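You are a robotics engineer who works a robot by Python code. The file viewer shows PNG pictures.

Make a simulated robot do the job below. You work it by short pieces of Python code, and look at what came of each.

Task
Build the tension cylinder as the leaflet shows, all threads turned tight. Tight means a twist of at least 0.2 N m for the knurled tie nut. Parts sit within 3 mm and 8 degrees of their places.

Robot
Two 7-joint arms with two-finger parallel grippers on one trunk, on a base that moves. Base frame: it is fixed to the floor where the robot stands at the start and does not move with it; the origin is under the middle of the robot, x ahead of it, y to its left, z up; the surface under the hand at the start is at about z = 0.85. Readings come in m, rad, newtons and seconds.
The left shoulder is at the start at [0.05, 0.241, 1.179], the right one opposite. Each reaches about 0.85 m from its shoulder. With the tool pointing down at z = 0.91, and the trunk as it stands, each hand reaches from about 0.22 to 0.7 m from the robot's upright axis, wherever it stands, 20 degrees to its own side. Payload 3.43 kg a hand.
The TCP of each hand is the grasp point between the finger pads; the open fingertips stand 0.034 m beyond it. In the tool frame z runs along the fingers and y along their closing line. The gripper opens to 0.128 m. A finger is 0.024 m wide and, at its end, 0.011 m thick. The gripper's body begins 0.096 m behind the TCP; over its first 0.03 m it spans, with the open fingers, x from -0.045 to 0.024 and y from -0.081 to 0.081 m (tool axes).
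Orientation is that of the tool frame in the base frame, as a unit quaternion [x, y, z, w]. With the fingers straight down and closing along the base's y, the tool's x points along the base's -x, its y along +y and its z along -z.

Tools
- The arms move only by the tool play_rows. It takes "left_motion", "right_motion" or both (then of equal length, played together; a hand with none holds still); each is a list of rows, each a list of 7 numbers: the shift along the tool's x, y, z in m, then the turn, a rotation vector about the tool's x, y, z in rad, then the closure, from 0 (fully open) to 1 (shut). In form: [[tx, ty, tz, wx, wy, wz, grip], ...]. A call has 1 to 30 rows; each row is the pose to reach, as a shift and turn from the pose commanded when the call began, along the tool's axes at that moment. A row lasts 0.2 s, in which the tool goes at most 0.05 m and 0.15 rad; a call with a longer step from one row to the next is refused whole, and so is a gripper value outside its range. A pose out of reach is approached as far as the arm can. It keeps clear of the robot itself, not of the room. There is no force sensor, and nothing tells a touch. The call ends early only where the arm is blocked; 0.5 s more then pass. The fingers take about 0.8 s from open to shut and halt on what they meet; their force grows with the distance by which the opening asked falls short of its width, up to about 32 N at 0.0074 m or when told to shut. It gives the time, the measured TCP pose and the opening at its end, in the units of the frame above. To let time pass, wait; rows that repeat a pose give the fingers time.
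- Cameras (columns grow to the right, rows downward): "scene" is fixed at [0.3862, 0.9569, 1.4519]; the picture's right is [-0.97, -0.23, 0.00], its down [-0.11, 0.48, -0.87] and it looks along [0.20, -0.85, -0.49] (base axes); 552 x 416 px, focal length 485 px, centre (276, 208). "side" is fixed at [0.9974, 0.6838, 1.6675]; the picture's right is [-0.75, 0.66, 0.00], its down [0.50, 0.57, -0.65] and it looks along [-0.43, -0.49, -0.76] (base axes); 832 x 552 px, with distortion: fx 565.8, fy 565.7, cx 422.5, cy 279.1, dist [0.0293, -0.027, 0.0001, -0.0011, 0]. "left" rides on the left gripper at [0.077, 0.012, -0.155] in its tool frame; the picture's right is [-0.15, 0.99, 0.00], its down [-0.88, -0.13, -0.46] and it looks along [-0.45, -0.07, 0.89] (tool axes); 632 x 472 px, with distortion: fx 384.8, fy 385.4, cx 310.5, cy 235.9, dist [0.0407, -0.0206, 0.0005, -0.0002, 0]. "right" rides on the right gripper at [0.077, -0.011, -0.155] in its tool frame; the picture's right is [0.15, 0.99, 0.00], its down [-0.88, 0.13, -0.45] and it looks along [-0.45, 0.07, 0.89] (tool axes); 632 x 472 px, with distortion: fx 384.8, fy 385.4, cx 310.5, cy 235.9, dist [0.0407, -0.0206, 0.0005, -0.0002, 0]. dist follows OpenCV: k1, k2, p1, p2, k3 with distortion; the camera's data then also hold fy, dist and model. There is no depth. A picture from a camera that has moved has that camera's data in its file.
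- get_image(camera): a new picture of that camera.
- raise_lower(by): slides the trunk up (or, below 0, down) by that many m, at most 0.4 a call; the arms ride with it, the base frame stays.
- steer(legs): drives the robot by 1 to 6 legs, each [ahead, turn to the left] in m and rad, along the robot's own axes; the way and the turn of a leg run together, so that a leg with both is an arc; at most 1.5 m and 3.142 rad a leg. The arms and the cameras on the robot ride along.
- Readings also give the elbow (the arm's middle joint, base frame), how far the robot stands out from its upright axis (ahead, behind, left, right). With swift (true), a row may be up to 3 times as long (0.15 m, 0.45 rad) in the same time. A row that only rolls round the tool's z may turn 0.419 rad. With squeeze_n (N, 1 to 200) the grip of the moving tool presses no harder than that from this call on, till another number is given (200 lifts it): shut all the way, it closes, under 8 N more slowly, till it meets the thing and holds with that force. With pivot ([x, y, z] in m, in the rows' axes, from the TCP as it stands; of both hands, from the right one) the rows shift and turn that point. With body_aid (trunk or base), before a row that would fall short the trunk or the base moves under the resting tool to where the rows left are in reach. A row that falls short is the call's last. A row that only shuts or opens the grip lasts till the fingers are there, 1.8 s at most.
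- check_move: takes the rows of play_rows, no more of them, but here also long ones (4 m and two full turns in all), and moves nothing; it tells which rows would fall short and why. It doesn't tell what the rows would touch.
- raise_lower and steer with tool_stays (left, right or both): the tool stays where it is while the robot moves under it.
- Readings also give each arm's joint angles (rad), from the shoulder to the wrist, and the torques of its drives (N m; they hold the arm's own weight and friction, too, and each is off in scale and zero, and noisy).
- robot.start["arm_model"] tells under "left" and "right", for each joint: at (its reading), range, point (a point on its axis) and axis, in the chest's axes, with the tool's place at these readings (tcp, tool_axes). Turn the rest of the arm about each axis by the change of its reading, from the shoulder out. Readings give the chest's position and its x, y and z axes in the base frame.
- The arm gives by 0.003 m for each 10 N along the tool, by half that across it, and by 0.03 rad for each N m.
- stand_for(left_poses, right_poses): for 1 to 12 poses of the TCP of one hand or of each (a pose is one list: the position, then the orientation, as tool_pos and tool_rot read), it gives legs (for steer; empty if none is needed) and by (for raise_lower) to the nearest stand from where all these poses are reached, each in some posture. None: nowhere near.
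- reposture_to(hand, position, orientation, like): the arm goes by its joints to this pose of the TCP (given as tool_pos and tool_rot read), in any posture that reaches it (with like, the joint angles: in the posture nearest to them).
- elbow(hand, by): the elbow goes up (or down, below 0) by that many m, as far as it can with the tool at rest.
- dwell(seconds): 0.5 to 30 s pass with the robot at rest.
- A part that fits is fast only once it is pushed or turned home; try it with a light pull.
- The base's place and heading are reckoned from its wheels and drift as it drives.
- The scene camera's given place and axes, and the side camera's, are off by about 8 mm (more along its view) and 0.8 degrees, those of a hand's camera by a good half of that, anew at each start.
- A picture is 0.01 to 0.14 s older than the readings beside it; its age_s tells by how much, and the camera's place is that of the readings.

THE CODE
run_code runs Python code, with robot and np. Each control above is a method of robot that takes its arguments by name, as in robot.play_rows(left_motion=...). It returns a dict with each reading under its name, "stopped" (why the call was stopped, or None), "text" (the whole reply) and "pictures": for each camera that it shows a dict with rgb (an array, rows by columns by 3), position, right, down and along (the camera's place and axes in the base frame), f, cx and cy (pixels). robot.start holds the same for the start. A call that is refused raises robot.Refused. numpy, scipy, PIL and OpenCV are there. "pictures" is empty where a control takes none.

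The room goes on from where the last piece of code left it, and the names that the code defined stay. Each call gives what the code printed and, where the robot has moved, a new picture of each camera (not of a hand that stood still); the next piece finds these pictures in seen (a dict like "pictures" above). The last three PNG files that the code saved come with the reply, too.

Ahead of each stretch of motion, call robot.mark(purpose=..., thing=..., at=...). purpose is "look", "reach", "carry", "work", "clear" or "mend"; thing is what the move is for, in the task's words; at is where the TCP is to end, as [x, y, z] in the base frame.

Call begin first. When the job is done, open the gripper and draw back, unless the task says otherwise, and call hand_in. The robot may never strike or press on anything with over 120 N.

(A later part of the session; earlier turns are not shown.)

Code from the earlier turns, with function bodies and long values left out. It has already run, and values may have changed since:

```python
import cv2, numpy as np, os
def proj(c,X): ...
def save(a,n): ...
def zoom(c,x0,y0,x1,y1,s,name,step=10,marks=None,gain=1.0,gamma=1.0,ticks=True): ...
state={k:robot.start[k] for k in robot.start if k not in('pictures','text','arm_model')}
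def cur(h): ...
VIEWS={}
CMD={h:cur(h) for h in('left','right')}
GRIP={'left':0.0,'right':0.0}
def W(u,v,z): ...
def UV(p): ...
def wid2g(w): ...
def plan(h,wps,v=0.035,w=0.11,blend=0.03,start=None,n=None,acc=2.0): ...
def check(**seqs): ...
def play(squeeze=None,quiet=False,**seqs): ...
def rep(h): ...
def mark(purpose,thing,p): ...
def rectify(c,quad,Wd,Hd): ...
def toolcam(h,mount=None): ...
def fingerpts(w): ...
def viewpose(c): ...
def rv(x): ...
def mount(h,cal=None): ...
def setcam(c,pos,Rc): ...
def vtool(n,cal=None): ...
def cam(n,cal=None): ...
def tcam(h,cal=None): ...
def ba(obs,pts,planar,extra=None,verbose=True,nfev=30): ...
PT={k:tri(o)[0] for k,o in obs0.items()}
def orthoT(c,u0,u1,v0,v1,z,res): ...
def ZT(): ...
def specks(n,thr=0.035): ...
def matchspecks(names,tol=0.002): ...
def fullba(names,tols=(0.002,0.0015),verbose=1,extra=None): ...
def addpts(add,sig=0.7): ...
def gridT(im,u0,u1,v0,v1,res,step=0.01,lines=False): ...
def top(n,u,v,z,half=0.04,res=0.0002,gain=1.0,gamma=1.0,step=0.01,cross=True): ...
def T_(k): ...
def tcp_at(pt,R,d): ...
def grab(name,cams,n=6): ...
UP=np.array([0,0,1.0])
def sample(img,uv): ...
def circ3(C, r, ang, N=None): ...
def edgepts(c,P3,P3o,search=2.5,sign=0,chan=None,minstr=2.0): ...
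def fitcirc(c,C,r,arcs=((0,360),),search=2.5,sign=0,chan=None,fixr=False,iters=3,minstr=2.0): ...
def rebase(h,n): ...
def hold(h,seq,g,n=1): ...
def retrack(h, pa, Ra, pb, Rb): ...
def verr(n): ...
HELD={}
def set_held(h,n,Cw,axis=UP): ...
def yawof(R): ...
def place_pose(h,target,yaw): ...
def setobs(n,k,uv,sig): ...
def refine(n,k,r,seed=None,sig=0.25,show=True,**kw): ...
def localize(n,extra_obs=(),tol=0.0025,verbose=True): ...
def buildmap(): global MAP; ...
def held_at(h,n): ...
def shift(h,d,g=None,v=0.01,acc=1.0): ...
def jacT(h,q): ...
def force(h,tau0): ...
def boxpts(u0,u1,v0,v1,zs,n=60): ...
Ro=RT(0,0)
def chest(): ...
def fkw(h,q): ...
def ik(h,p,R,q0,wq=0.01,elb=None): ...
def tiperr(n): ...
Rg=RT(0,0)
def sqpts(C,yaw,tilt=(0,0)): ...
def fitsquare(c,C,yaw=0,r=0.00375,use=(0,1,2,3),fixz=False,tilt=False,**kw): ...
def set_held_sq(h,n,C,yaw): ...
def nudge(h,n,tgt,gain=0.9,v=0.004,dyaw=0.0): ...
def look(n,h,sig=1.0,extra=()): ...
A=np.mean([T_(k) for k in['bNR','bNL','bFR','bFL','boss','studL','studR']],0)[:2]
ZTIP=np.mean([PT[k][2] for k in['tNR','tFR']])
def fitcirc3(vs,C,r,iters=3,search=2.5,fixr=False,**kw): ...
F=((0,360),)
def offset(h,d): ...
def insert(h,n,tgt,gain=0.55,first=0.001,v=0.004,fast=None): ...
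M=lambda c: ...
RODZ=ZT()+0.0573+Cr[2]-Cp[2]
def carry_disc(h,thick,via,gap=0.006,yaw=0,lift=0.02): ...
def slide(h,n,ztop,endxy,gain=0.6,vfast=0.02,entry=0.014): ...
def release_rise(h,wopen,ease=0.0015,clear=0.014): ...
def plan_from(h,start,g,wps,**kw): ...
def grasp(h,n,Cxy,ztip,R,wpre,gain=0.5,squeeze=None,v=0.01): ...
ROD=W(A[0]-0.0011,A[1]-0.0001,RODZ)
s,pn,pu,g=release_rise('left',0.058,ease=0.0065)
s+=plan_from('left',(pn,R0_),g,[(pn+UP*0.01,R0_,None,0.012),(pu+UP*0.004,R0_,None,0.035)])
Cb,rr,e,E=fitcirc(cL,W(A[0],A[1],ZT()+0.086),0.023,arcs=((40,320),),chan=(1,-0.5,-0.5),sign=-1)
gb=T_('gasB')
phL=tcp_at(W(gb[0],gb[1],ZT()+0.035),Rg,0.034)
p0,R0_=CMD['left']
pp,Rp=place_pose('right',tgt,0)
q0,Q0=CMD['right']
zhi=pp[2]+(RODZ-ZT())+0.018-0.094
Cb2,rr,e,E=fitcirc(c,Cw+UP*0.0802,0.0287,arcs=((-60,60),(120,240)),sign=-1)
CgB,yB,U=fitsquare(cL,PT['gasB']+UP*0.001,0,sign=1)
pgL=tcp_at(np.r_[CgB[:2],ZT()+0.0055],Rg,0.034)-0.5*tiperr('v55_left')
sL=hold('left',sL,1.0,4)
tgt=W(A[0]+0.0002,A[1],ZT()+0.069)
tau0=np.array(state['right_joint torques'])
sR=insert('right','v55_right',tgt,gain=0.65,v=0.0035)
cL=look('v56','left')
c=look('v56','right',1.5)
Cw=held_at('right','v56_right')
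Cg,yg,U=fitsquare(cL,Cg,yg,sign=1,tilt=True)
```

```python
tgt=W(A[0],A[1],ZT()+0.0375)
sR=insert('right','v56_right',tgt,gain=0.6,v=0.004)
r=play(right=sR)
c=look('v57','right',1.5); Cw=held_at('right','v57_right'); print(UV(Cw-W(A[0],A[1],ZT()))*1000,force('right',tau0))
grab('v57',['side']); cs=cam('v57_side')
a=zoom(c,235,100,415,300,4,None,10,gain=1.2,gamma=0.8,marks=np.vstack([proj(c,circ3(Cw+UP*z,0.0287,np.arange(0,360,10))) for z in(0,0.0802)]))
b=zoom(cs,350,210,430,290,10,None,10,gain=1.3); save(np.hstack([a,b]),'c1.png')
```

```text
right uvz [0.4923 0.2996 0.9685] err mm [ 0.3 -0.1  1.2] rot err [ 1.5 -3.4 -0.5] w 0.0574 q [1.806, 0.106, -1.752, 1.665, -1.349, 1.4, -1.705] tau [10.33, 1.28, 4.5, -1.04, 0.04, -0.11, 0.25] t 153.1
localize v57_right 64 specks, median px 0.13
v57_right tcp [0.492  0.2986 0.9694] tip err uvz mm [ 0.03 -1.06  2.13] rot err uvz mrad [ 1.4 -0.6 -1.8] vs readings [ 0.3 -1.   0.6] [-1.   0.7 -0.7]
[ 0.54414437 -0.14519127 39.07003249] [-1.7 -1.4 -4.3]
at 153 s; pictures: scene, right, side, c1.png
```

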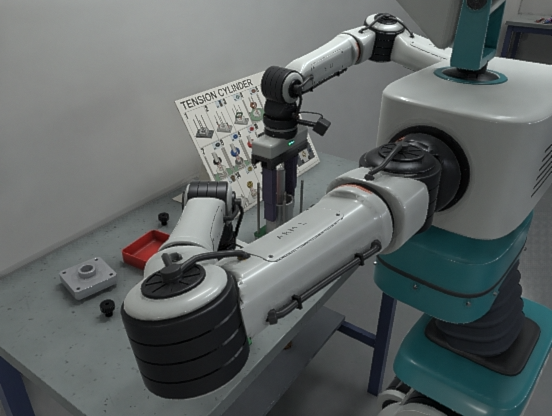

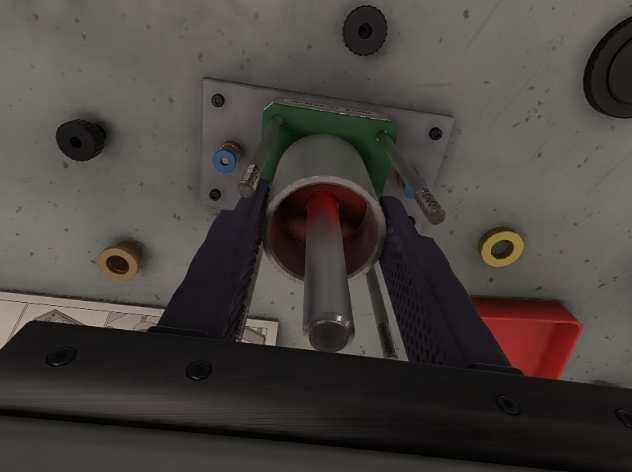

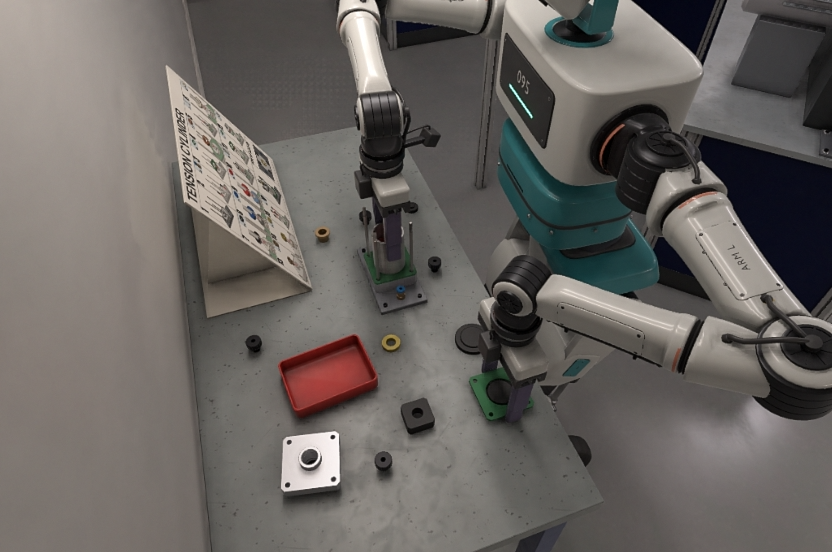

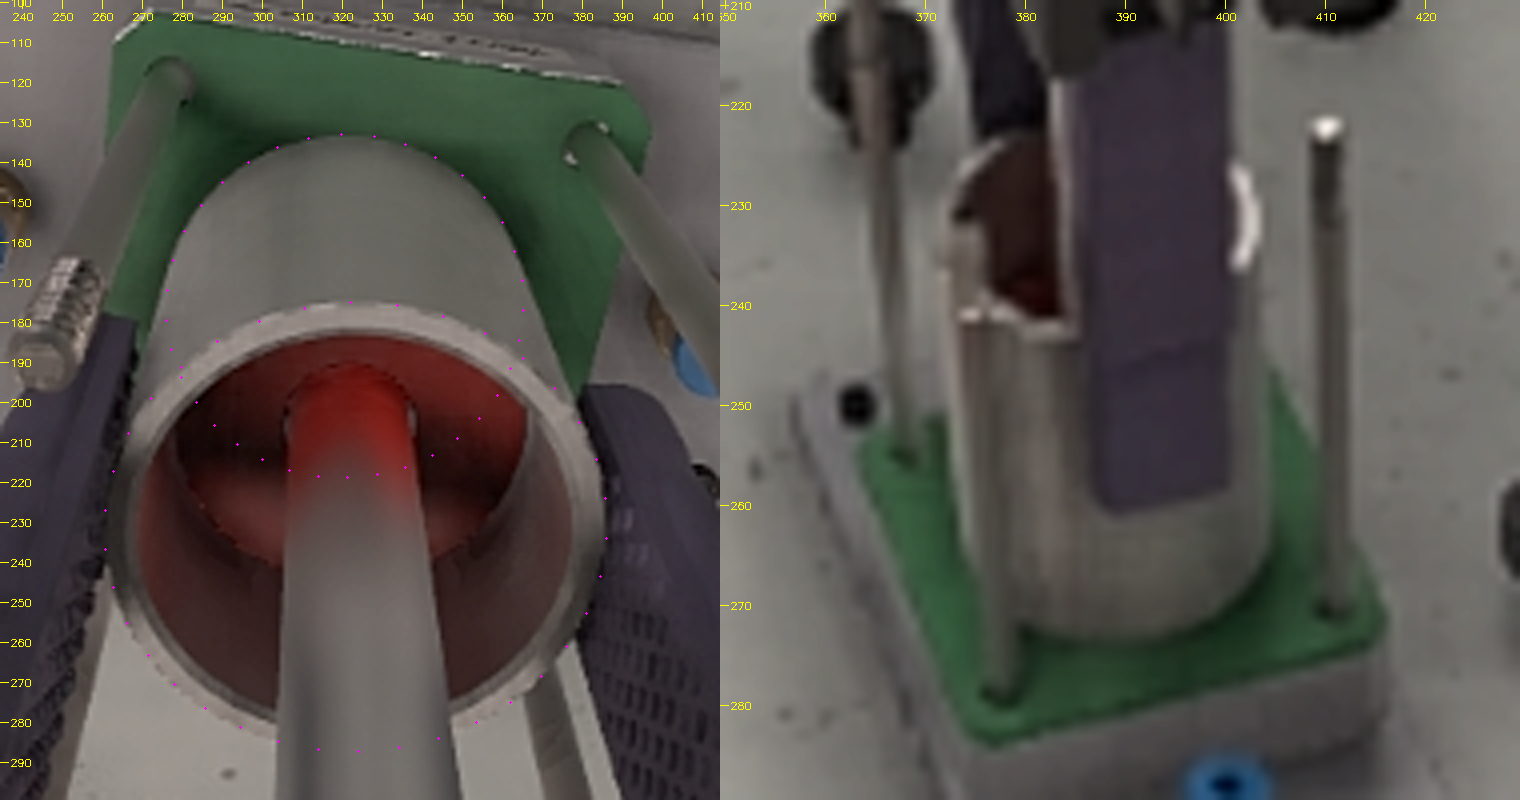

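```python
p0,R0_=CMD['right']; pn=p0+UP*0.0015; g=wid2g(0.07)
s=[(p0-UP*0.003,R0_,1.0),(p0-UP*0.003,R0_,1.0),(pn,R0_,1.0),(pn,R0_,g)]
mark('clear','barrel',np.r_[pn[:2],RODZ+0.05])
r=play(right=s)
bu=T_('bush'); ph=tcp_at(W(bu[0],bu[1],ZT()+0.042),Ro,0.034); pu=np.r_[pn[:2],RODZ+0.014+0.034]
sR=plan('right',[(pn+UP*0.01,R0_,None,0.012),(pu+UP*0.012,R0_,None,0.04),(W(0.535,0.19,pu[2]+0.005),Ro,None),(ph+UP*0.06,Ro,wid2g(0.048)),(ph,Ro,None,0.025)],v=0.04)
tgt=W(A[0],A[1],ZTIP+0.004+0.004); pp,Rp=place_pose('left',tgt,-HELD['left']['dyaw']); q0,Q0=CMD['left']; zhi=pp[2]+0.045
sL=plan('left',[(q0+UP*0.018,Q0,1.0,0.008),(W(0.46,0.50,zhi),Rp,1.0,0.028),(np.r_[pp[:2],zhi],Rp,1.0,0.03),(pp+UP*0.012,Rp,1.0,0.015),(pp,Rp,1.0,0.006)])
print(len(sL),len(sR),check(left=sL,right=sR+[sR[-1]]*(len(sL)-len(sR))))
for a,b in zip(sL,sR+[sR[-1]]*20): print(UV(a[0]).round(3),UV(b[0]).round(3))
```

```text
right uvz [0.4924 0.2983 0.9709] err mm [ 0.4 -1.4  2.1] rot err [-0.1 -1.1 -0.5] w 0.0705 q [1.808, 0.105, -1.751, 1.663, -1.347, 1.403, -1.707] tau [12.06, 1.43, 5.72, -1.52, -0.02, -0.17, 0.2] t 154.8
23 15 every row is in reach
[0.402 0.604 0.891] [0.492 0.3   0.972]
[0.402 0.604 0.897] [0.492 0.3   0.988]
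[0.403 0.602 0.907] [0.492 0.3   1.02 ]
[0.407 0.593 0.925] [0.492 0.3   1.058]
[0.415 0.58  0.948] [0.495 0.291 1.086]
[0.422 0.567 0.971] [0.505 0.267 1.097]
[0.43  0.554 0.995] [0.519 0.232 1.095]
[0.437 0.54  1.018] [0.533 0.201 1.086]
[0.445 0.527 1.042] [0.549 0.182 1.064]
[0.452 0.513 1.065] [0.565 0.17  1.032]
[0.459 0.496 1.082] [0.58  0.161 1.001]
[0.465 0.471 1.089] [0.588 0.156 0.973]
[0.469 0.441 1.089] [0.589 0.155 0.948]
[0.474 0.411 1.089] [0.589 0.155 0.932]
[0.478 0.382 1.089] [0.589 0.155 0.926]
[0.483 0.352 1.089] [0.589 0.155 0.926]
[0.487 0.323 1.088] [0.589 0.155 0.926]
[0.49  0.304 1.083] [0.589 0.155 0.926]
[0.491 0.299 1.071] [0.589 0.155 0.926]
[0.491 0.299 1.058] [0.589 0.155 0.926]
[0.491 0.299 1.05 ] [0.589 0.155 0.926]
[0.491 0.299 1.045] [0.589 0.155 0.926]
[0.491 0.299 1.044] [0.589 0.155 0.926]
at 155 s; pictures: scene, right, side
```

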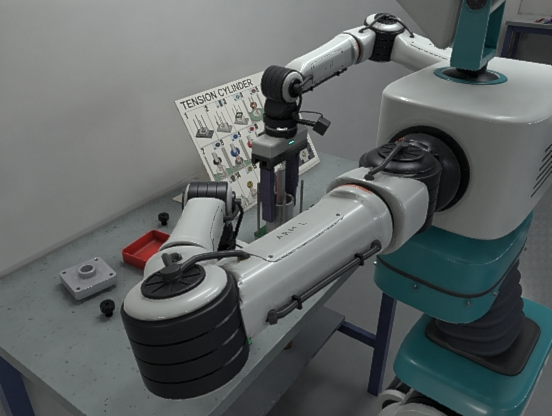

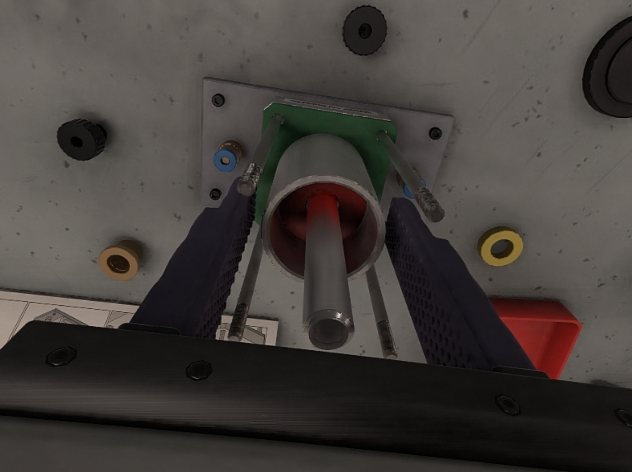

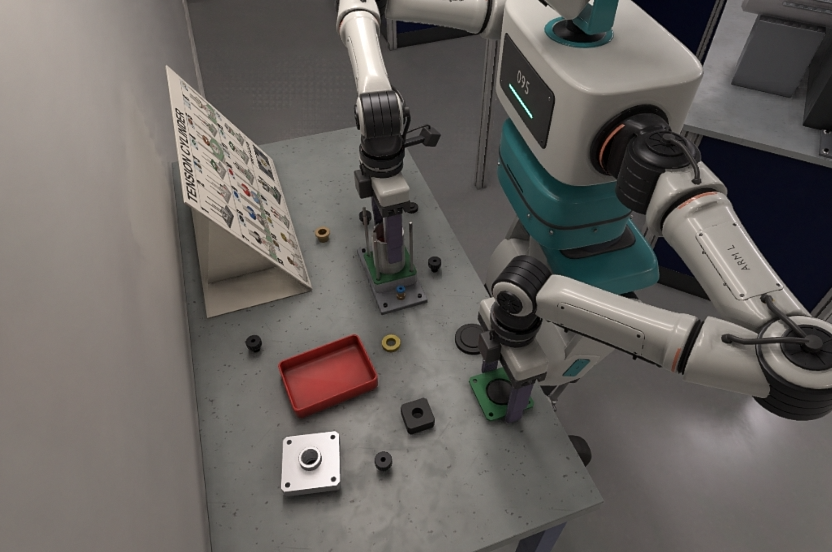

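```python
import inspect
print(len(sL),len(sR),pp,UV(pp),GRIP,CMD['left'][0],CMD['right'][0])
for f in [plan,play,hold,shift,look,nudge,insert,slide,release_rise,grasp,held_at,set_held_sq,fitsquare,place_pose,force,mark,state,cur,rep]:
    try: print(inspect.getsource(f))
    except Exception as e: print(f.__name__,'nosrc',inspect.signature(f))
```

```text
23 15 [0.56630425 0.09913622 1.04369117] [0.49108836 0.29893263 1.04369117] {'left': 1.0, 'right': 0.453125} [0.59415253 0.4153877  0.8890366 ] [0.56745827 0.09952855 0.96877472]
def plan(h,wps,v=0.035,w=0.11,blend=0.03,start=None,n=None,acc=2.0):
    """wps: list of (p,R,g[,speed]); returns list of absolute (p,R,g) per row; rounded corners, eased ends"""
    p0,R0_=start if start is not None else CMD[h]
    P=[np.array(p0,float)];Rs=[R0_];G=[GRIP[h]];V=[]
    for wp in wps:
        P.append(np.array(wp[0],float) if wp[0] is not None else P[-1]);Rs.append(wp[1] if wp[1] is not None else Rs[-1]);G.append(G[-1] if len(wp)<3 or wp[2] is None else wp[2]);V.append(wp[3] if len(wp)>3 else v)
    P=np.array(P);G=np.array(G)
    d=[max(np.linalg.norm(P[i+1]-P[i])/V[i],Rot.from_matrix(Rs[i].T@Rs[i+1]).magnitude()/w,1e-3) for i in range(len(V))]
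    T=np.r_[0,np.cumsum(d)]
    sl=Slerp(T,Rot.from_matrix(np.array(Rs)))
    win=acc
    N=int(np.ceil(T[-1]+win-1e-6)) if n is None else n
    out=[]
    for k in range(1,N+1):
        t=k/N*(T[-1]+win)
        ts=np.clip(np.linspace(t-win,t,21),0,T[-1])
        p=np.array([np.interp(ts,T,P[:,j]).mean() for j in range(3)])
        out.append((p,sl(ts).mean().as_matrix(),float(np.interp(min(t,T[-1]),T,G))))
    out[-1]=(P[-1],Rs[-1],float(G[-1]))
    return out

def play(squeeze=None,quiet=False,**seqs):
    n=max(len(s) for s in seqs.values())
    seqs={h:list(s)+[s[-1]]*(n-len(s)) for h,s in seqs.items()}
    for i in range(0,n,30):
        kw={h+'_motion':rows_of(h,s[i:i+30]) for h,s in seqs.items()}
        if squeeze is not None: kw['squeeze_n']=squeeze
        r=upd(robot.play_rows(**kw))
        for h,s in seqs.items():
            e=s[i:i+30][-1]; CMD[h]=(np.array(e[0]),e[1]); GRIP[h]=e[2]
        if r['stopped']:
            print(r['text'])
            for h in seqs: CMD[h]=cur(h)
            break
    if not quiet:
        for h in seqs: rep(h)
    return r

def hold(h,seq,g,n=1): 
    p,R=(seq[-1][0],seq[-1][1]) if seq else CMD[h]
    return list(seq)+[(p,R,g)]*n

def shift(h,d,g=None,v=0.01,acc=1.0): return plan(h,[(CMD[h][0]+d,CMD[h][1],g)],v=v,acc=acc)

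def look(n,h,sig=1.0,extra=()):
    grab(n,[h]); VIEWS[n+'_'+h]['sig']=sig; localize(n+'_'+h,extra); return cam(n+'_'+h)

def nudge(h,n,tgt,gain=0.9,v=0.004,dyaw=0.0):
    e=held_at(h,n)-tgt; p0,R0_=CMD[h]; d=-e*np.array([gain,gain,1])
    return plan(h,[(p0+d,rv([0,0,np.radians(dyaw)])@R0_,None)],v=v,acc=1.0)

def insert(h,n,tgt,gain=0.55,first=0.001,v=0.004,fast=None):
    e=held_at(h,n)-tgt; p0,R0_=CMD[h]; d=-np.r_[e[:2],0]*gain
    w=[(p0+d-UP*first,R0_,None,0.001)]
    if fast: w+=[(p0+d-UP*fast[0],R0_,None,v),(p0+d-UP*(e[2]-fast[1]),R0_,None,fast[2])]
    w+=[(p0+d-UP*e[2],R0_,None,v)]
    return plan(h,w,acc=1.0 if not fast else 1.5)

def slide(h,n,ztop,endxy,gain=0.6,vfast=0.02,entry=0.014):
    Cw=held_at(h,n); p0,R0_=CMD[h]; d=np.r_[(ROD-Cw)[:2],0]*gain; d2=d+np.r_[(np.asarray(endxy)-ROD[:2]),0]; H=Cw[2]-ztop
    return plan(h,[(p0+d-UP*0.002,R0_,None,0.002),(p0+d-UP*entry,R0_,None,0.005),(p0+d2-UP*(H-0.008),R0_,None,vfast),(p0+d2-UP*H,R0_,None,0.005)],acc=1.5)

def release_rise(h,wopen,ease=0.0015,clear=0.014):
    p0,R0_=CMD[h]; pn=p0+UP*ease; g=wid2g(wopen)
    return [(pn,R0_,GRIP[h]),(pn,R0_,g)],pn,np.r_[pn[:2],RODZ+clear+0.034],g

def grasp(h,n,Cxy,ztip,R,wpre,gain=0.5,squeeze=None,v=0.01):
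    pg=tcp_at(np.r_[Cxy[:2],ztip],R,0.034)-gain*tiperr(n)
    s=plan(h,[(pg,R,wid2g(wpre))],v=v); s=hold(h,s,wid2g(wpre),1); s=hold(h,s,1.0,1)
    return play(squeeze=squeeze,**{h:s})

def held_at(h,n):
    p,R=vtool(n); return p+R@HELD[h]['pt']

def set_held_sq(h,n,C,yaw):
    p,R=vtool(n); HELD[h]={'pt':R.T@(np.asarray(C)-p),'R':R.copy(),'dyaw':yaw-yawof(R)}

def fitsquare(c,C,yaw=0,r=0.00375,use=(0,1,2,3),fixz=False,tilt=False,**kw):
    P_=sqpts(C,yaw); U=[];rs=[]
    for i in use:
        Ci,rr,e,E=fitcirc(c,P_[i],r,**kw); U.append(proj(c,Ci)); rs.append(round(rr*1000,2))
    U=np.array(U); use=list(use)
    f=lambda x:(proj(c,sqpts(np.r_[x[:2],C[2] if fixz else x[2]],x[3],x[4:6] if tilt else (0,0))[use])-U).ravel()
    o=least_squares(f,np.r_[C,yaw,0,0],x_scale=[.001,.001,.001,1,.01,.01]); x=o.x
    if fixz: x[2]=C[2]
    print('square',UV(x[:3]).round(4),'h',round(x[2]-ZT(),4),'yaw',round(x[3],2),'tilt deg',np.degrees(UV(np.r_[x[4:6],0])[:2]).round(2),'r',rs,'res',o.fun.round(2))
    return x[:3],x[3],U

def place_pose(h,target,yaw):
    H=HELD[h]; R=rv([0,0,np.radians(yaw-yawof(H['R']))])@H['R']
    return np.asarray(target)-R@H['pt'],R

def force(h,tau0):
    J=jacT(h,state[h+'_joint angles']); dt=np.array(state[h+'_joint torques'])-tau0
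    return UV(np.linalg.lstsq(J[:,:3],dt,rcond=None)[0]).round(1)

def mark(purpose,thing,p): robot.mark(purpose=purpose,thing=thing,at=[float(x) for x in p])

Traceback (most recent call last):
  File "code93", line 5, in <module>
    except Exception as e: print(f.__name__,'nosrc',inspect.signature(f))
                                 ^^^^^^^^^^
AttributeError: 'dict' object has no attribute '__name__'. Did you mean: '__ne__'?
at 155 s; pictures: none, as the robot has not moved
```

```python
print([UV(s[0]).round(3).tolist() for s in sL]); print([UV(s[0]).round(3).tolist() for s in sR])
mark('carry','second gasket',pp-UP*0.045); r=play(left=sL,right=sR)
c=look('v58','left'); cr=look('v58','right'); print('held',UV(held_at('left','v58_left')),'tgt',UV(tgt))
```

```text
[[0.402, 0.604, 0.891], [0.402, 0.604, 0.897], [0.403, 0.602, 0.907], [0.407, 0.593, 0.925], [0.415, 0.58, 0.948], [0.422, 0.567, 0.971], [0.43, 0.554, 0.995], [0.437, 0.54, 1.018], [0.445, 0.527, 1.042], [0.452, 0.513, 1.065], [0.459, 0.496, 1.082], [0.465, 0.471, 1.089], [0.469, 0.441, 1.089], [0.474, 0.411, 1.089], [0.478, 0.382, 1.089], [0.483, 0.352, 1.089], [0.487, 0.323, 1.088], [0.49, 0.304, 1.083], [0.491, 0.299, 1.071], [0.491, 0.299, 1.058], [0.491, 0.299, 1.05], [0.491, 0.299, 1.045], [0.491, 0.299, 1.044]]
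[[0.492, 0.3, 0.972], [0.492, 0.3, 0.988], [0.492, 0.3, 1.02], [0.492, 0.3, 1.058], [0.495, 0.291, 1.086], [0.505, 0.267, 1.097], [0.519, 0.232, 1.095], [0.533, 0.201, 1.086], [0.549, 0.182, 1.064], [0.565, 0.17, 1.032], [0.58, 0.161, 1.001], [0.588, 0.156, 0.973], [0.589, 0.155, 0.948], [0.589, 0.155, 0.932], [0.589, 0.155, 0.926]]
left uvz [0.4912 0.2981 1.0431] err mm [ 0.1 -0.9 -0.6] rot err [-0.9  0.4 -2.2] w 0.0807 q [1.888, 0.37, -1.62, 1.831, -1.267, 1.56, -1.606] tau [11.89, 0.93, 6.74, -1.84, -0.08, -0.04, 0.0] t 159.8
right uvz [0.5905 0.1525 0.9235] err mm [ 1.6 -2.7 -2. ] rot err [0.4 2.  1.5] w 0.0479 q [1.672, 0.417, -1.792, 1.515, -1.464, 1.396, -2.147] tau [13.42, -0.01, 5.89, -1.34, 0.03, -0.17, 0.19] t 159.8
localize v58_left 90 specks, median px 0.12
v58_left tcp [0.4903 0.2979 1.0439] tip err uvz mm [-0.78 -1.05  0.19] rot err uvz mrad [ 0.3 -0.2 -0.9] vs readings [ 0.  -0.6  0.2] [ 0.6  0.1 -0.5]
localize v58_right 45 specks, median px 0.12
v58_right tcp [0.5903 0.1527 0.9245] tip err uvz mm [ 1.36 -2.46 -1.09] rot err uvz mrad [ 0.1  1.1 -0.6] vs readings [-0.5  0.9  0.1] [-0.  -0.3 -0.8]
held [0.49028256 0.29782365 1.01719468] tgt [0.49106656 0.29887255 1.0170062 ]
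at 160 s; pictures: scene, right, left, side
```

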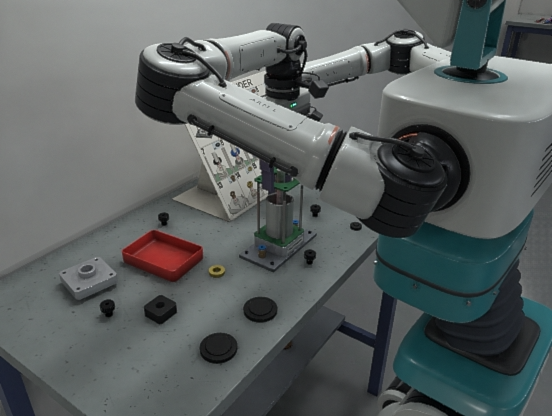

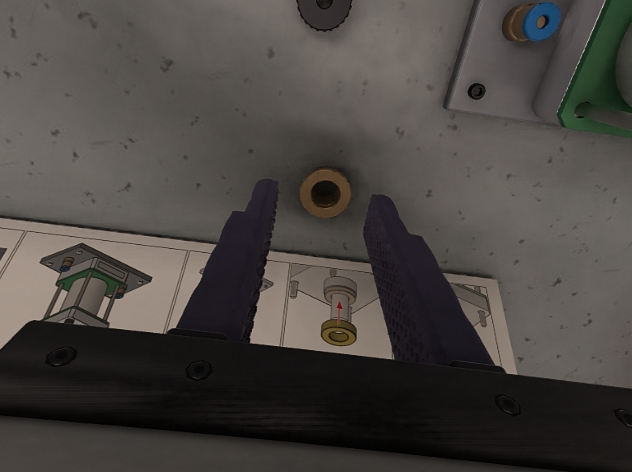

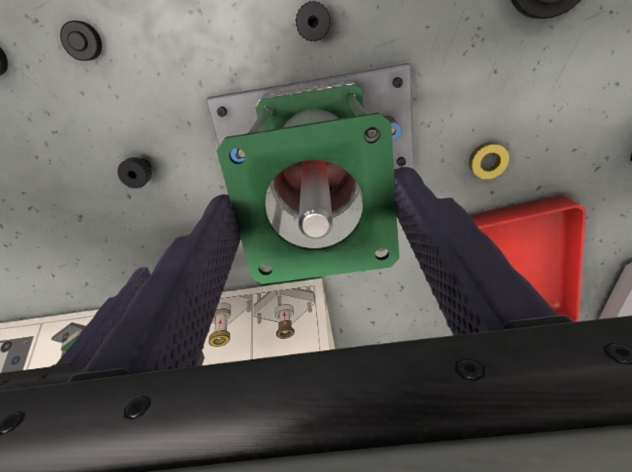

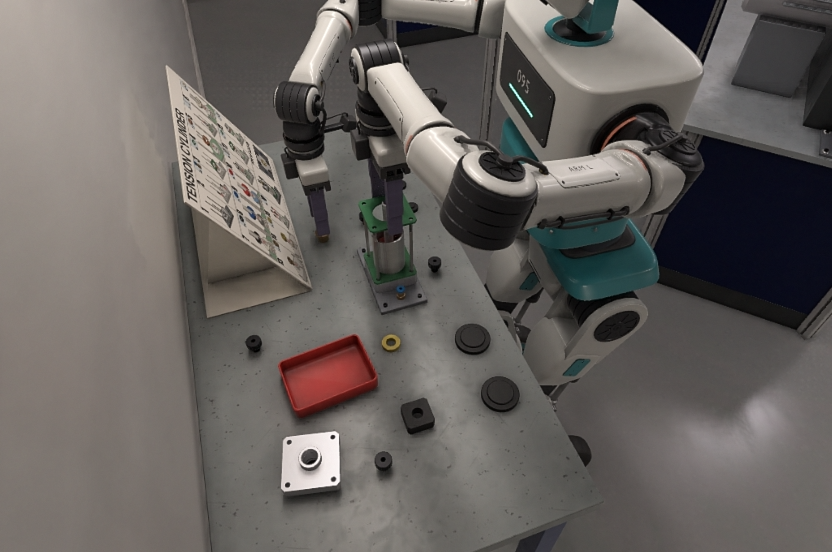

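```python
c=cam('v58_left'); Cw=held_at('left','v58_left')
p,R=vtool('v58_left'); yw=yawof(R)+HELD['left']['dyaw']; print('yaw',yw)
pts=sqpts(Cw,yw); tips=sqpts(W(*A,ZTIP),0)
zoom(c,205,100,420,300,4,'a.png',marks=[proj(c,q) for q in pts]+[proj(c,q) for q in tips],gain=1.3)
cr=cam('v58_right'); 
zoom(cr,280,150,370,240,8,'b.png',gain=1.8)
```

```text
yaw -0.05198885923455263
at 160 s; pictures: a.png, b.png
```

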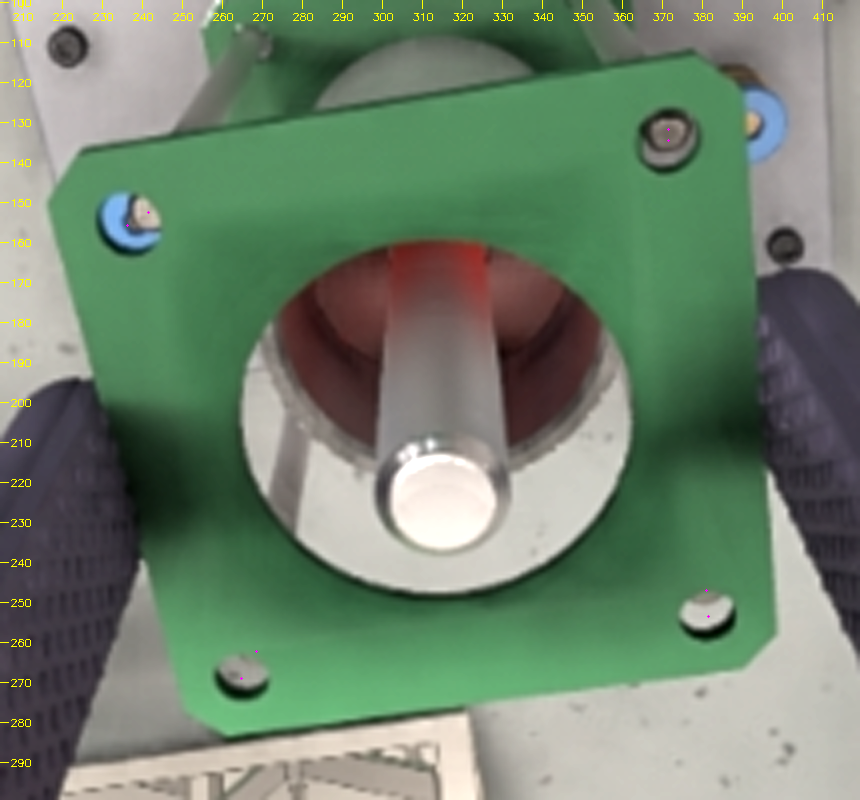

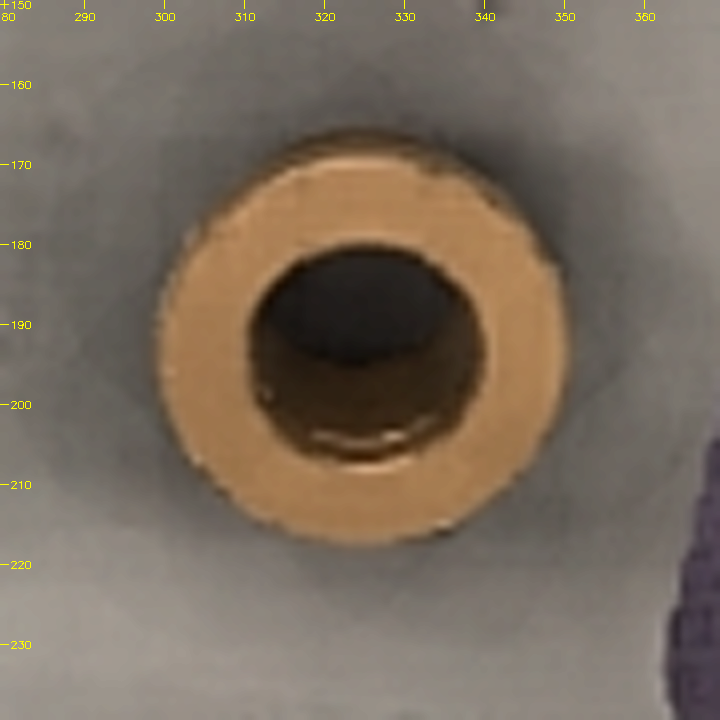

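```python
tauL=np.array(state['left_joint torques'])
t1=W(*A,ZTIP-0.008)
e=held_at('left','v58_left')-t1; p0,R0_=CMD['left']; d=-np.r_[e[:2],0]*0.7
s=plan('left',[(p0+d-UP*0.001,R0_,None,0.001),(p0+d-UP*e[2],R0_,None,0.004)],acc=1.0)
print(len(s))
mark('carry','second gasket',p0+d-UP*(e[2]+0.028)); r=play(left=s)
c=look('v59','left'); print('held',UV(held_at('left','v59_left')),'tgt',UV(t1),force('left',tauL))
Cw=held_at('left','v59_left'); pts=sqpts(Cw,0); tips=sqpts(W(*A,ZTIP),0)
zoom(c,205,100,420,300,4,'a.png',marks=[proj(c,q) for q in pts]+[proj(c,q) for q in tips],gain=1.3)
```

```text
7
left uvz [0.4915 0.2992 1.0261] err mm [-0.1 -0.5 -1.4] rot err [-0.9  0.4 -2.2] w 0.0807 q [1.861, 0.379, -1.639, 1.848, -1.3, 1.534, -1.602] tau [11.92, 0.4, 6.79, -2.07, -0.06, 0.11, -0.02] t 161.6
localize v59_left 82 specks, median px 0.14
v59_left tcp [0.4912 0.2999 1.0272] tip err uvz mm [-0.46  0.17 -0.28] rot err uvz mrad [-0.4 -0.3 -1.1] vs readings [0.2 0.1 0.4] [0.9 0.1 0.3]
held [0.4911543  0.29978035 1.0005406 ] tgt [0.49106656 0.29887255 1.0010062 ] [ 0.  -0.7 -0.2]
at 162 s; pictures: scene, left, side, a.png
```

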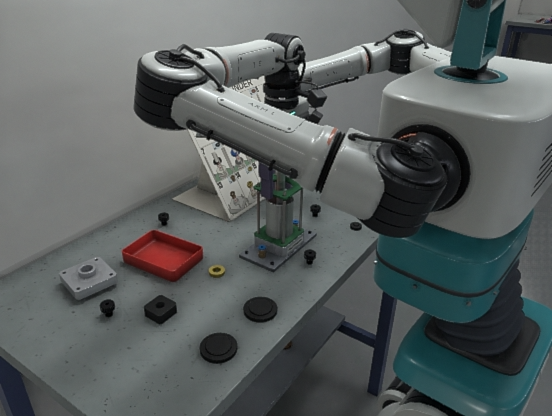

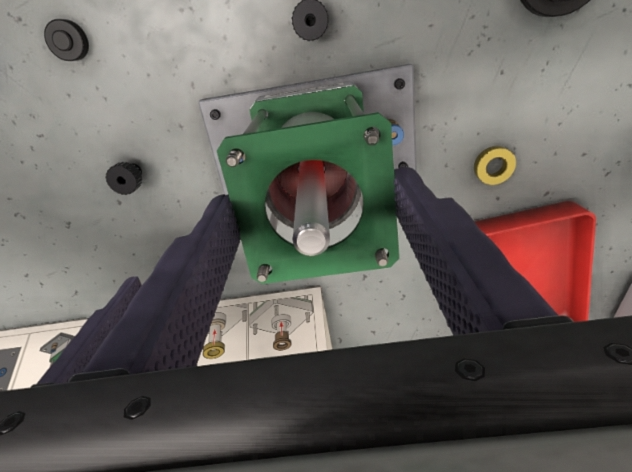

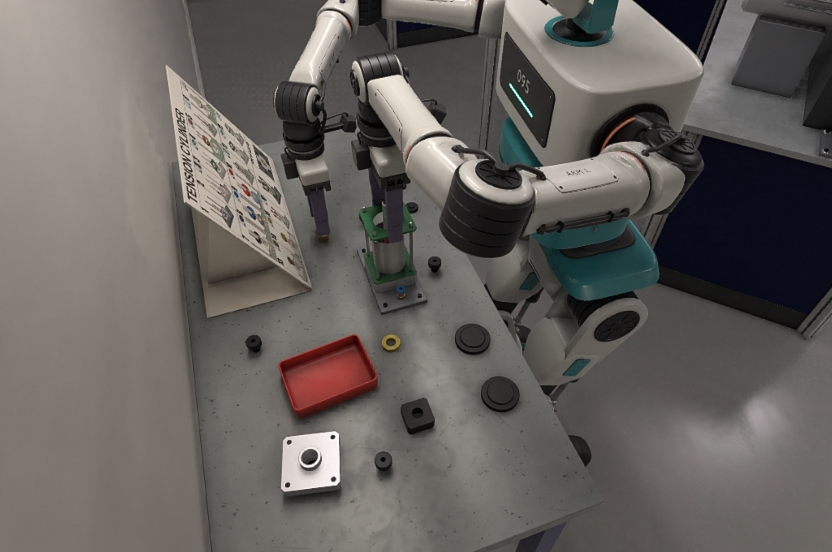

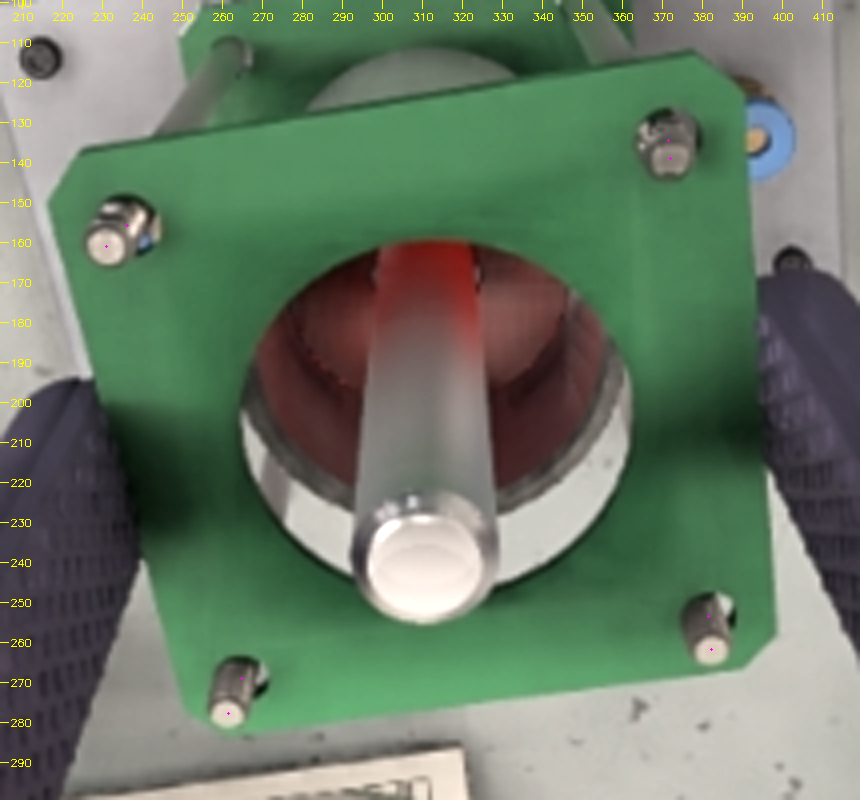

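```python
print(list(VIEWS.keys()))
Cb=T_('bush') if 'bush' in PT else None
print(PT.keys()); print(UV(Cb), Cb[2]-ZT())
for k in VIEWS:
    if k.endswith('left') or k.endswith('right'):
        try:
            cc=cam(k); u=proj(cc,Cb)
            if 20<u[0]<610 and 20<u[1]<330: print(k,u.round(),round(np.linalg.norm(cc['position']-Cb),3),UV(cc['position']).round(2))
        except Exception as e: pass
```

```text
['v1_left', 'v1_right', 'v1_scene', 'v1_side', 'v0_scene', 'v0_side', 'v0_left', 'v0_right', 'v2_right', 'v3_right', 'v4_right', 'v5_right', 'v6_right', 'v7_right', 'v8_right', 'v9_right', 'v10_right', 'v11_left', 'v12_left', 'v13_left', 'v14_left', 'v15_left', 'v16_left', 'v17_left', 'v18_left', 'v19_left', 'v20_left', 'v21_left', 'v22_left', 'v23_left', 'v24_left', 'v24_right', 'v25_right', 'v26_right', 'v27_right', 'v28_right', 'v29_left', 'v29_right', 'v30_left', 'v30_right', 'v30_side', 'v30_scene', 'v31_left', 'v31_right', 'v32_left', 'v32_side', 'v32_scene', 'v33_left', 'v34_left', 'v35_left', 'v36_left', 'v37_left', 'v37_right', 'v38_right', 'v38_left', 'v39_right', 'v40_right', 'v40_left', 'v41_right', 'v42_right', 'v43_right', 'v44_right', 'v44_left', 'v45_right', 'v46_right', 'v47_right', 'v48_right', 'v49_right', 'v50_right', 'v50_left', 'v51_left', 'v51_right', 'v52_left', 'v53_left', 'v54_left', 'v55_left', 'v55_right', 'v56_left', 'v56_right', 'v57_right', 'v57_side', 'v58_left', 'v58_right', 'v59_left']
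dict_keys(['fitA', 'fitB', 'nutA', 'nutB', 'nutC', 'nutD', 'white', 'blue', 'orange', 'black', 'red', 'yellow', 'bush', 'barrel', 'cap', 'rod', 'gasA', 'gasB', 'boss', 'studL', 'studR', 'tNR', 'tNL', 'tFR', 'tFL', 'bNR', 'bNL', 'bFR', 'bFL'])
[0.4916672  0.35930266 0.87041305] 0.02086524422452496
v1_left [211. 216.] 0.48 [0.33 0.52 1.29]
v1_right [468.  87.] 0.486 [0.45 0.19 1.32]
v0_right [458. 257.] 0.56 [0.36 0.06 1.32]
v14_left [314. 197.] 0.21 [0.46 0.48 1.04]
v15_left [312. 209.] 0.202 [0.46 0.48 1.03]
v16_left [312. 209.] 0.202 [0.46 0.48 1.03]
v19_left [323. 205.] 0.354 [0.48 0.22 1.2 ]
v20_left [323. 205.] 0.35 [0.48 0.22 1.19]
v21_left [328. 278.] 0.242 [0.48 0.23 1.07]
v22_left [329. 280.] 0.243 [0.48 0.22 1.07]
v23_left [327. 258.] 0.268 [0.48 0.22 1.1 ]
v25_right [421. 195.] 0.245 [0.42 0.28 1.09]
v26_right [420. 204.] 0.243 [0.41 0.28 1.09]
v27_right [420. 205.] 0.242 [0.41 0.28 1.09]
v28_right [419. 202.] 0.242 [0.41 0.28 1.09]
v29_right [409. 187.] 0.268 [0.41 0.28 1.11]
v30_left [383. 131.] 0.343 [0.41 0.31 1.2 ]
v31_left [386. 130.] 0.336 [0.41 0.31 1.19]
v32_left [389. 135.] 0.317 [0.41 0.31 1.17]
v33_left [390. 137.] 0.317 [0.41 0.31 1.17]
v34_left [377. 120.] 0.382 [0.41 0.31 1.24]
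v37_left [127.  63.] 0.407 [0.49 0.52 1.24]
v37_right [381. 146.] 0.382 [0.41 0.28 1.24]
v38_right [414. 196.] 0.257 [0.41 0.28 1.1 ]
v38_left [127.  63.] 0.406 [0.49 0.52 1.24]
v39_right [415. 198.] 0.254 [0.41 0.28 1.1 ]
v40_left [127.  63.] 0.407 [0.49 0.52 1.24]
v42_right [381. 145.] 0.381 [0.41 0.28 1.23]
v43_right [414. 193.] 0.26 [0.41 0.28 1.11]
v44_left [127.  63.] 0.406 [0.49 0.52 1.24]
v46_right [381. 146.] 0.382 [0.41 0.28 1.24]
v47_right [409. 193.] 0.264 [0.41 0.28 1.11]
v48_right [409. 193.] 0.264 [0.41 0.28 1.11]
v49_right [411. 193.] 0.265 [0.41 0.28 1.11]
v50_left [127.  63.] 0.407 [0.49 0.52 1.24]
v51_left [378. 121.] 0.374 [0.41 0.31 1.23]
v52_left [408. 158.] 0.262 [0.41 0.31 1.12]
v53_left [407. 157.] 0.261 [0.41 0.31 1.11]
v54_left [379. 117.] 0.385 [0.41 0.31 1.24]
v55_right [393. 161.] 0.329 [0.41 0.28 1.18]
v56_right [399. 169.] 0.307 [0.41 0.28 1.16]
v57_right [407. 182.] 0.278 [0.41 0.28 1.13]
v58_left [386. 129.] 0.339 [0.41 0.31 1.2 ]
v59_left [387. 132.] 0.323 [0.41 0.31 1.18]
at 162 s; pictures: none, as the robot has not moved
```

```python
Cb=W(*T_('bush'))
for k in VIEWS:
    if k.endswith('left') or k.endswith('right'):
        try:
            cc=cam(k); u=proj(cc,Cb)
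            if 20<u[0]<610 and 20<u[1]<330: print(k,u.round(),round(np.linalg.norm(cc['position']-Cb),3),UV(cc['position']).round(2))
        except Exception as e: pass
cr=cam('v58_right')
o=fitcirc(cr,Cb,0.0085,sign=1,search=4); print(UV(o[0]),o[1:3])
o=fitcirc(cr,o[0],0.015,search=3); print(UV(o[0]),o[1:3])
```

```text
v1_left [ 94. 311.] 0.615 [0.33 0.52 1.29]
v1_right [279. 163.] 0.474 [0.45 0.19 1.32]
v0_right [291. 244.] 0.516 [0.36 0.06 1.32]
v25_right [ 94. 286.] 0.307 [0.42 0.28 1.09]
v26_right [ 90. 294.] 0.307 [0.41 0.28 1.09]
v27_right [ 90. 295.] 0.307 [0.41 0.28 1.09]
v28_right [ 89. 292.] 0.307 [0.41 0.28 1.09]
v29_right [110. 271.] 0.328 [0.41 0.28 1.11]
v30_left [184. 261.] 0.406 [0.41 0.31 1.2 ]
v31_left [184. 263.] 0.398 [0.41 0.31 1.19]
v32_left [175. 274.] 0.382 [0.41 0.31 1.17]
v33_left [176. 275.] 0.382 [0.41 0.31 1.17]
v34_left [196. 240.] 0.438 [0.41 0.31 1.24]
v37_right [165. 210.] 0.426 [0.41 0.28 1.24]
v38_right [101. 282.] 0.318 [0.41 0.28 1.1 ]
v39_right [ 98. 285.] 0.316 [0.41 0.28 1.1 ]
v42_right [166. 211.] 0.425 [0.41 0.28 1.23]
v43_right [105. 280.] 0.321 [0.41 0.28 1.11]
v46_right [165. 209.] 0.426 [0.41 0.28 1.24]
v47_right [104. 277.] 0.325 [0.41 0.28 1.11]
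v48_right [105. 277.] 0.325 [0.41 0.28 1.11]
v49_right [107. 276.] 0.325 [0.41 0.28 1.11]
v50_right [464. 236.] 0.315 [0.47 0.02 1.13]
v51_left [194. 243.] 0.432 [0.41 0.31 1.23]
v51_right [488. 265.] 0.278 [0.47 0.02 1.09]
v52_left [156. 314.] 0.339 [0.41 0.31 1.12]
v53_left [155. 314.] 0.339 [0.41 0.31 1.11]
v54_left [199. 237.] 0.44 [0.41 0.31 1.24]
v55_right [146. 233.] 0.379 [0.41 0.28 1.18]
v56_right [135. 245.] 0.36 [0.41 0.28 1.16]
v57_right [117. 264.] 0.336 [0.41 0.28 1.13]
v58_left [185. 261.] 0.401 [0.41 0.31 1.2 ]
v58_right [325. 192.] 0.225 [0.51 0.14 1.08]
v59_left [178. 269.] 0.388 [0.41 0.31 1.18]
[0.58983419 0.1551679  0.87041305] (np.float64(0.00862528774315488), 0.18125380652810308)
[0.58980299 0.15497986 0.87041305] (np.float64(0.014856806306285168), 0.24791954061307575)
at 162 s; pictures: none, as the robot has not moved
```

```python
Cb,rb=fitcirc3({k:F for k in ['v58_right','v57_right','v47_right','v51_right','v50_right','v56_right']},o[0],0.0086,sign=1)
ims=[]
for k in ['v57_right','v47_right','v51_right','v53_left']:
    cc=cam(k); u=proj(cc,Cb).astype(int)
    m=np.vstack([proj(cc,circ3(Cb,0.015,np.arange(0,360,15))),proj(cc,circ3(Cb-UP*0.004,0.015,np.arange(0,360,30))),proj(cc,circ3(np.r_[Cb[:2],ZT()],0.0115,np.arange(0,360,30)))])
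    ims.append(zoom(cc,u[0]-32,u[1]-36,u[0]+32,u[1]+28,7,None,marks=m,gain=2.0,gamma=0.8))
save(np.vstack([np.hstack(ims[:2]),np.hstack(ims[2:])]),'a.png')
```

```text
circle [0.5899 0.1551 0.8703] h 0.0208 r 8.6 e 0.11
at 162 s; pictures: a.png
```

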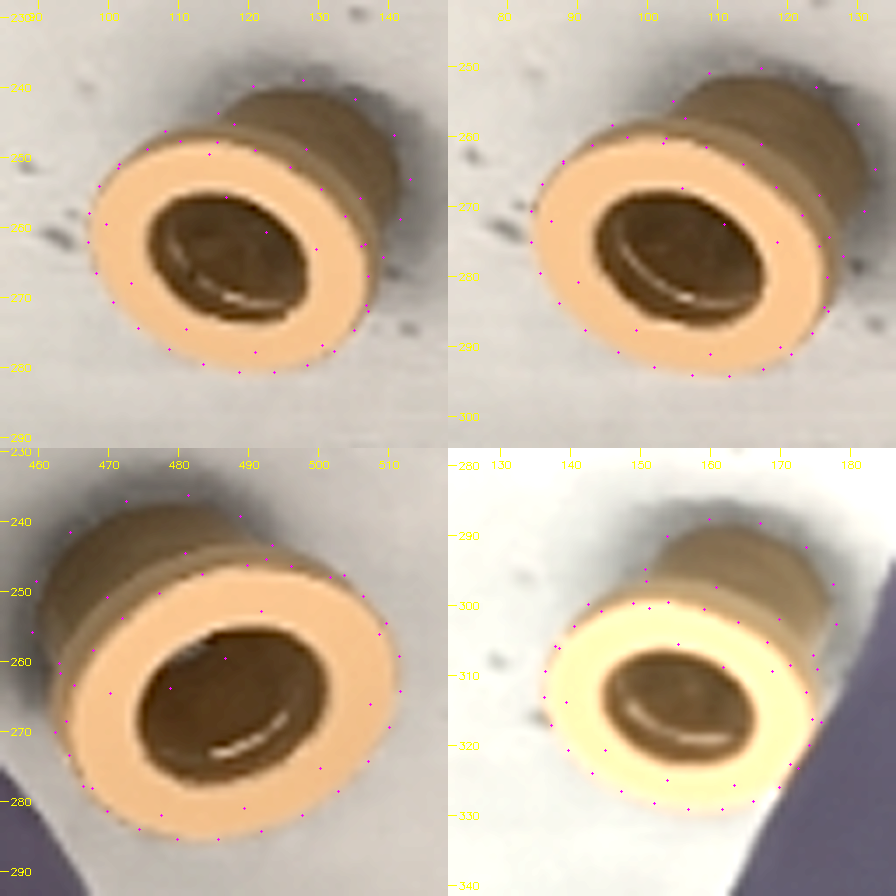

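```python
e=held_at('left','v59_left')-W(*A,ZT()+0.1225); p0,R0_=CMD['left']; d=-np.r_[e[:2],0]*0.4
sL=plan('left',[(p0+d-UP*(e[2]-0.005),R0_,None,0.008),(p0+d-UP*(e[2]+0.0005),R0_,None,0.004)],acc=1.5)
pg=tcp_at(np.r_[Cb[:2],Cb[2]-0.0042],Ro,0.034)-0.5*tiperr('v58_right')
sR=plan('right',[(pg,Ro,wid2g(0.044))],v=0.008); print(len(sL),len(sR))
mark('carry','second gasket',sL[-1][0]); r=play(left=sL,right=sR)
c=look('v60','left'); cr=look('v60','right'); Cw=held_at('left','v60_left'); print('held',UV(Cw),Cw[2]-ZT(),force('left',tauL))
p,R=vtool('v60_right'); tip=p+R[:,2]*0.034; print('tip-bush',UV(tip-Cb)*1000)
pts=sqpts(Cw,0); tips=sqpts(W(*A,ZTIP),0)
zoom(c,205,100,420,340,4,'a.png',marks=[proj(c,q) for q in pts]+[proj(c,q) for q in tips],gain=1.3)
```

```text
6 6
left uvz [0.493  0.3003 1.0172] err mm [ 1.4  1.  18.7] rot err [ -7.  -10.6  -0.2] w 0.0807 q [1.85, 0.379, -1.665, 1.857, -1.328, 1.504, -1.599] tau [-1.52, -2.35, -5.74, 0.71, -0.21, -1.1, 0.1] t 163.7
right uvz [0.5899 0.1547 0.9011] err mm [ 0.7 -1.6  0.4] rot err [-2.   0.4  1.5] w 0.0438 q [1.627, 0.4, -1.813, 1.491, -1.499, 1.356, -2.149] tau [13.64, -0.19, 5.89, -0.67, 0.08, -0.09, 0.15] t 163.7
localize v60_left 71 specks, median px 0.12
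v60_left tcp [0.4918 0.2998 1.0178] tip err uvz mm [ 0.63  0.42 19.34] rot err uvz mrad [ -3.1 -13.9  -1. ] vs readings [ 0.  -0.1  0.4] [-0.7 -1.2 -0.7]
localize v60_right 36 specks, median px 0.13
v60_right tcp [0.5905 0.1552 0.9012] tip err uvz mm [ 1.33 -1.12  0.52] rot err uvz mrad [ 0.2 -1.5 -0.9] vs readings [0.2 0.4 0.1] [ 1.  -0.7 -1. ]
held [0.49216328 0.2996751  0.99116051] 0.14161270898888134 [  1.8  -3.9 -42.1]
tip-bush [ 0.65516755  0.10727753 -3.1364565 ]
at 164 s; pictures: scene, right, left, side, a.png
```

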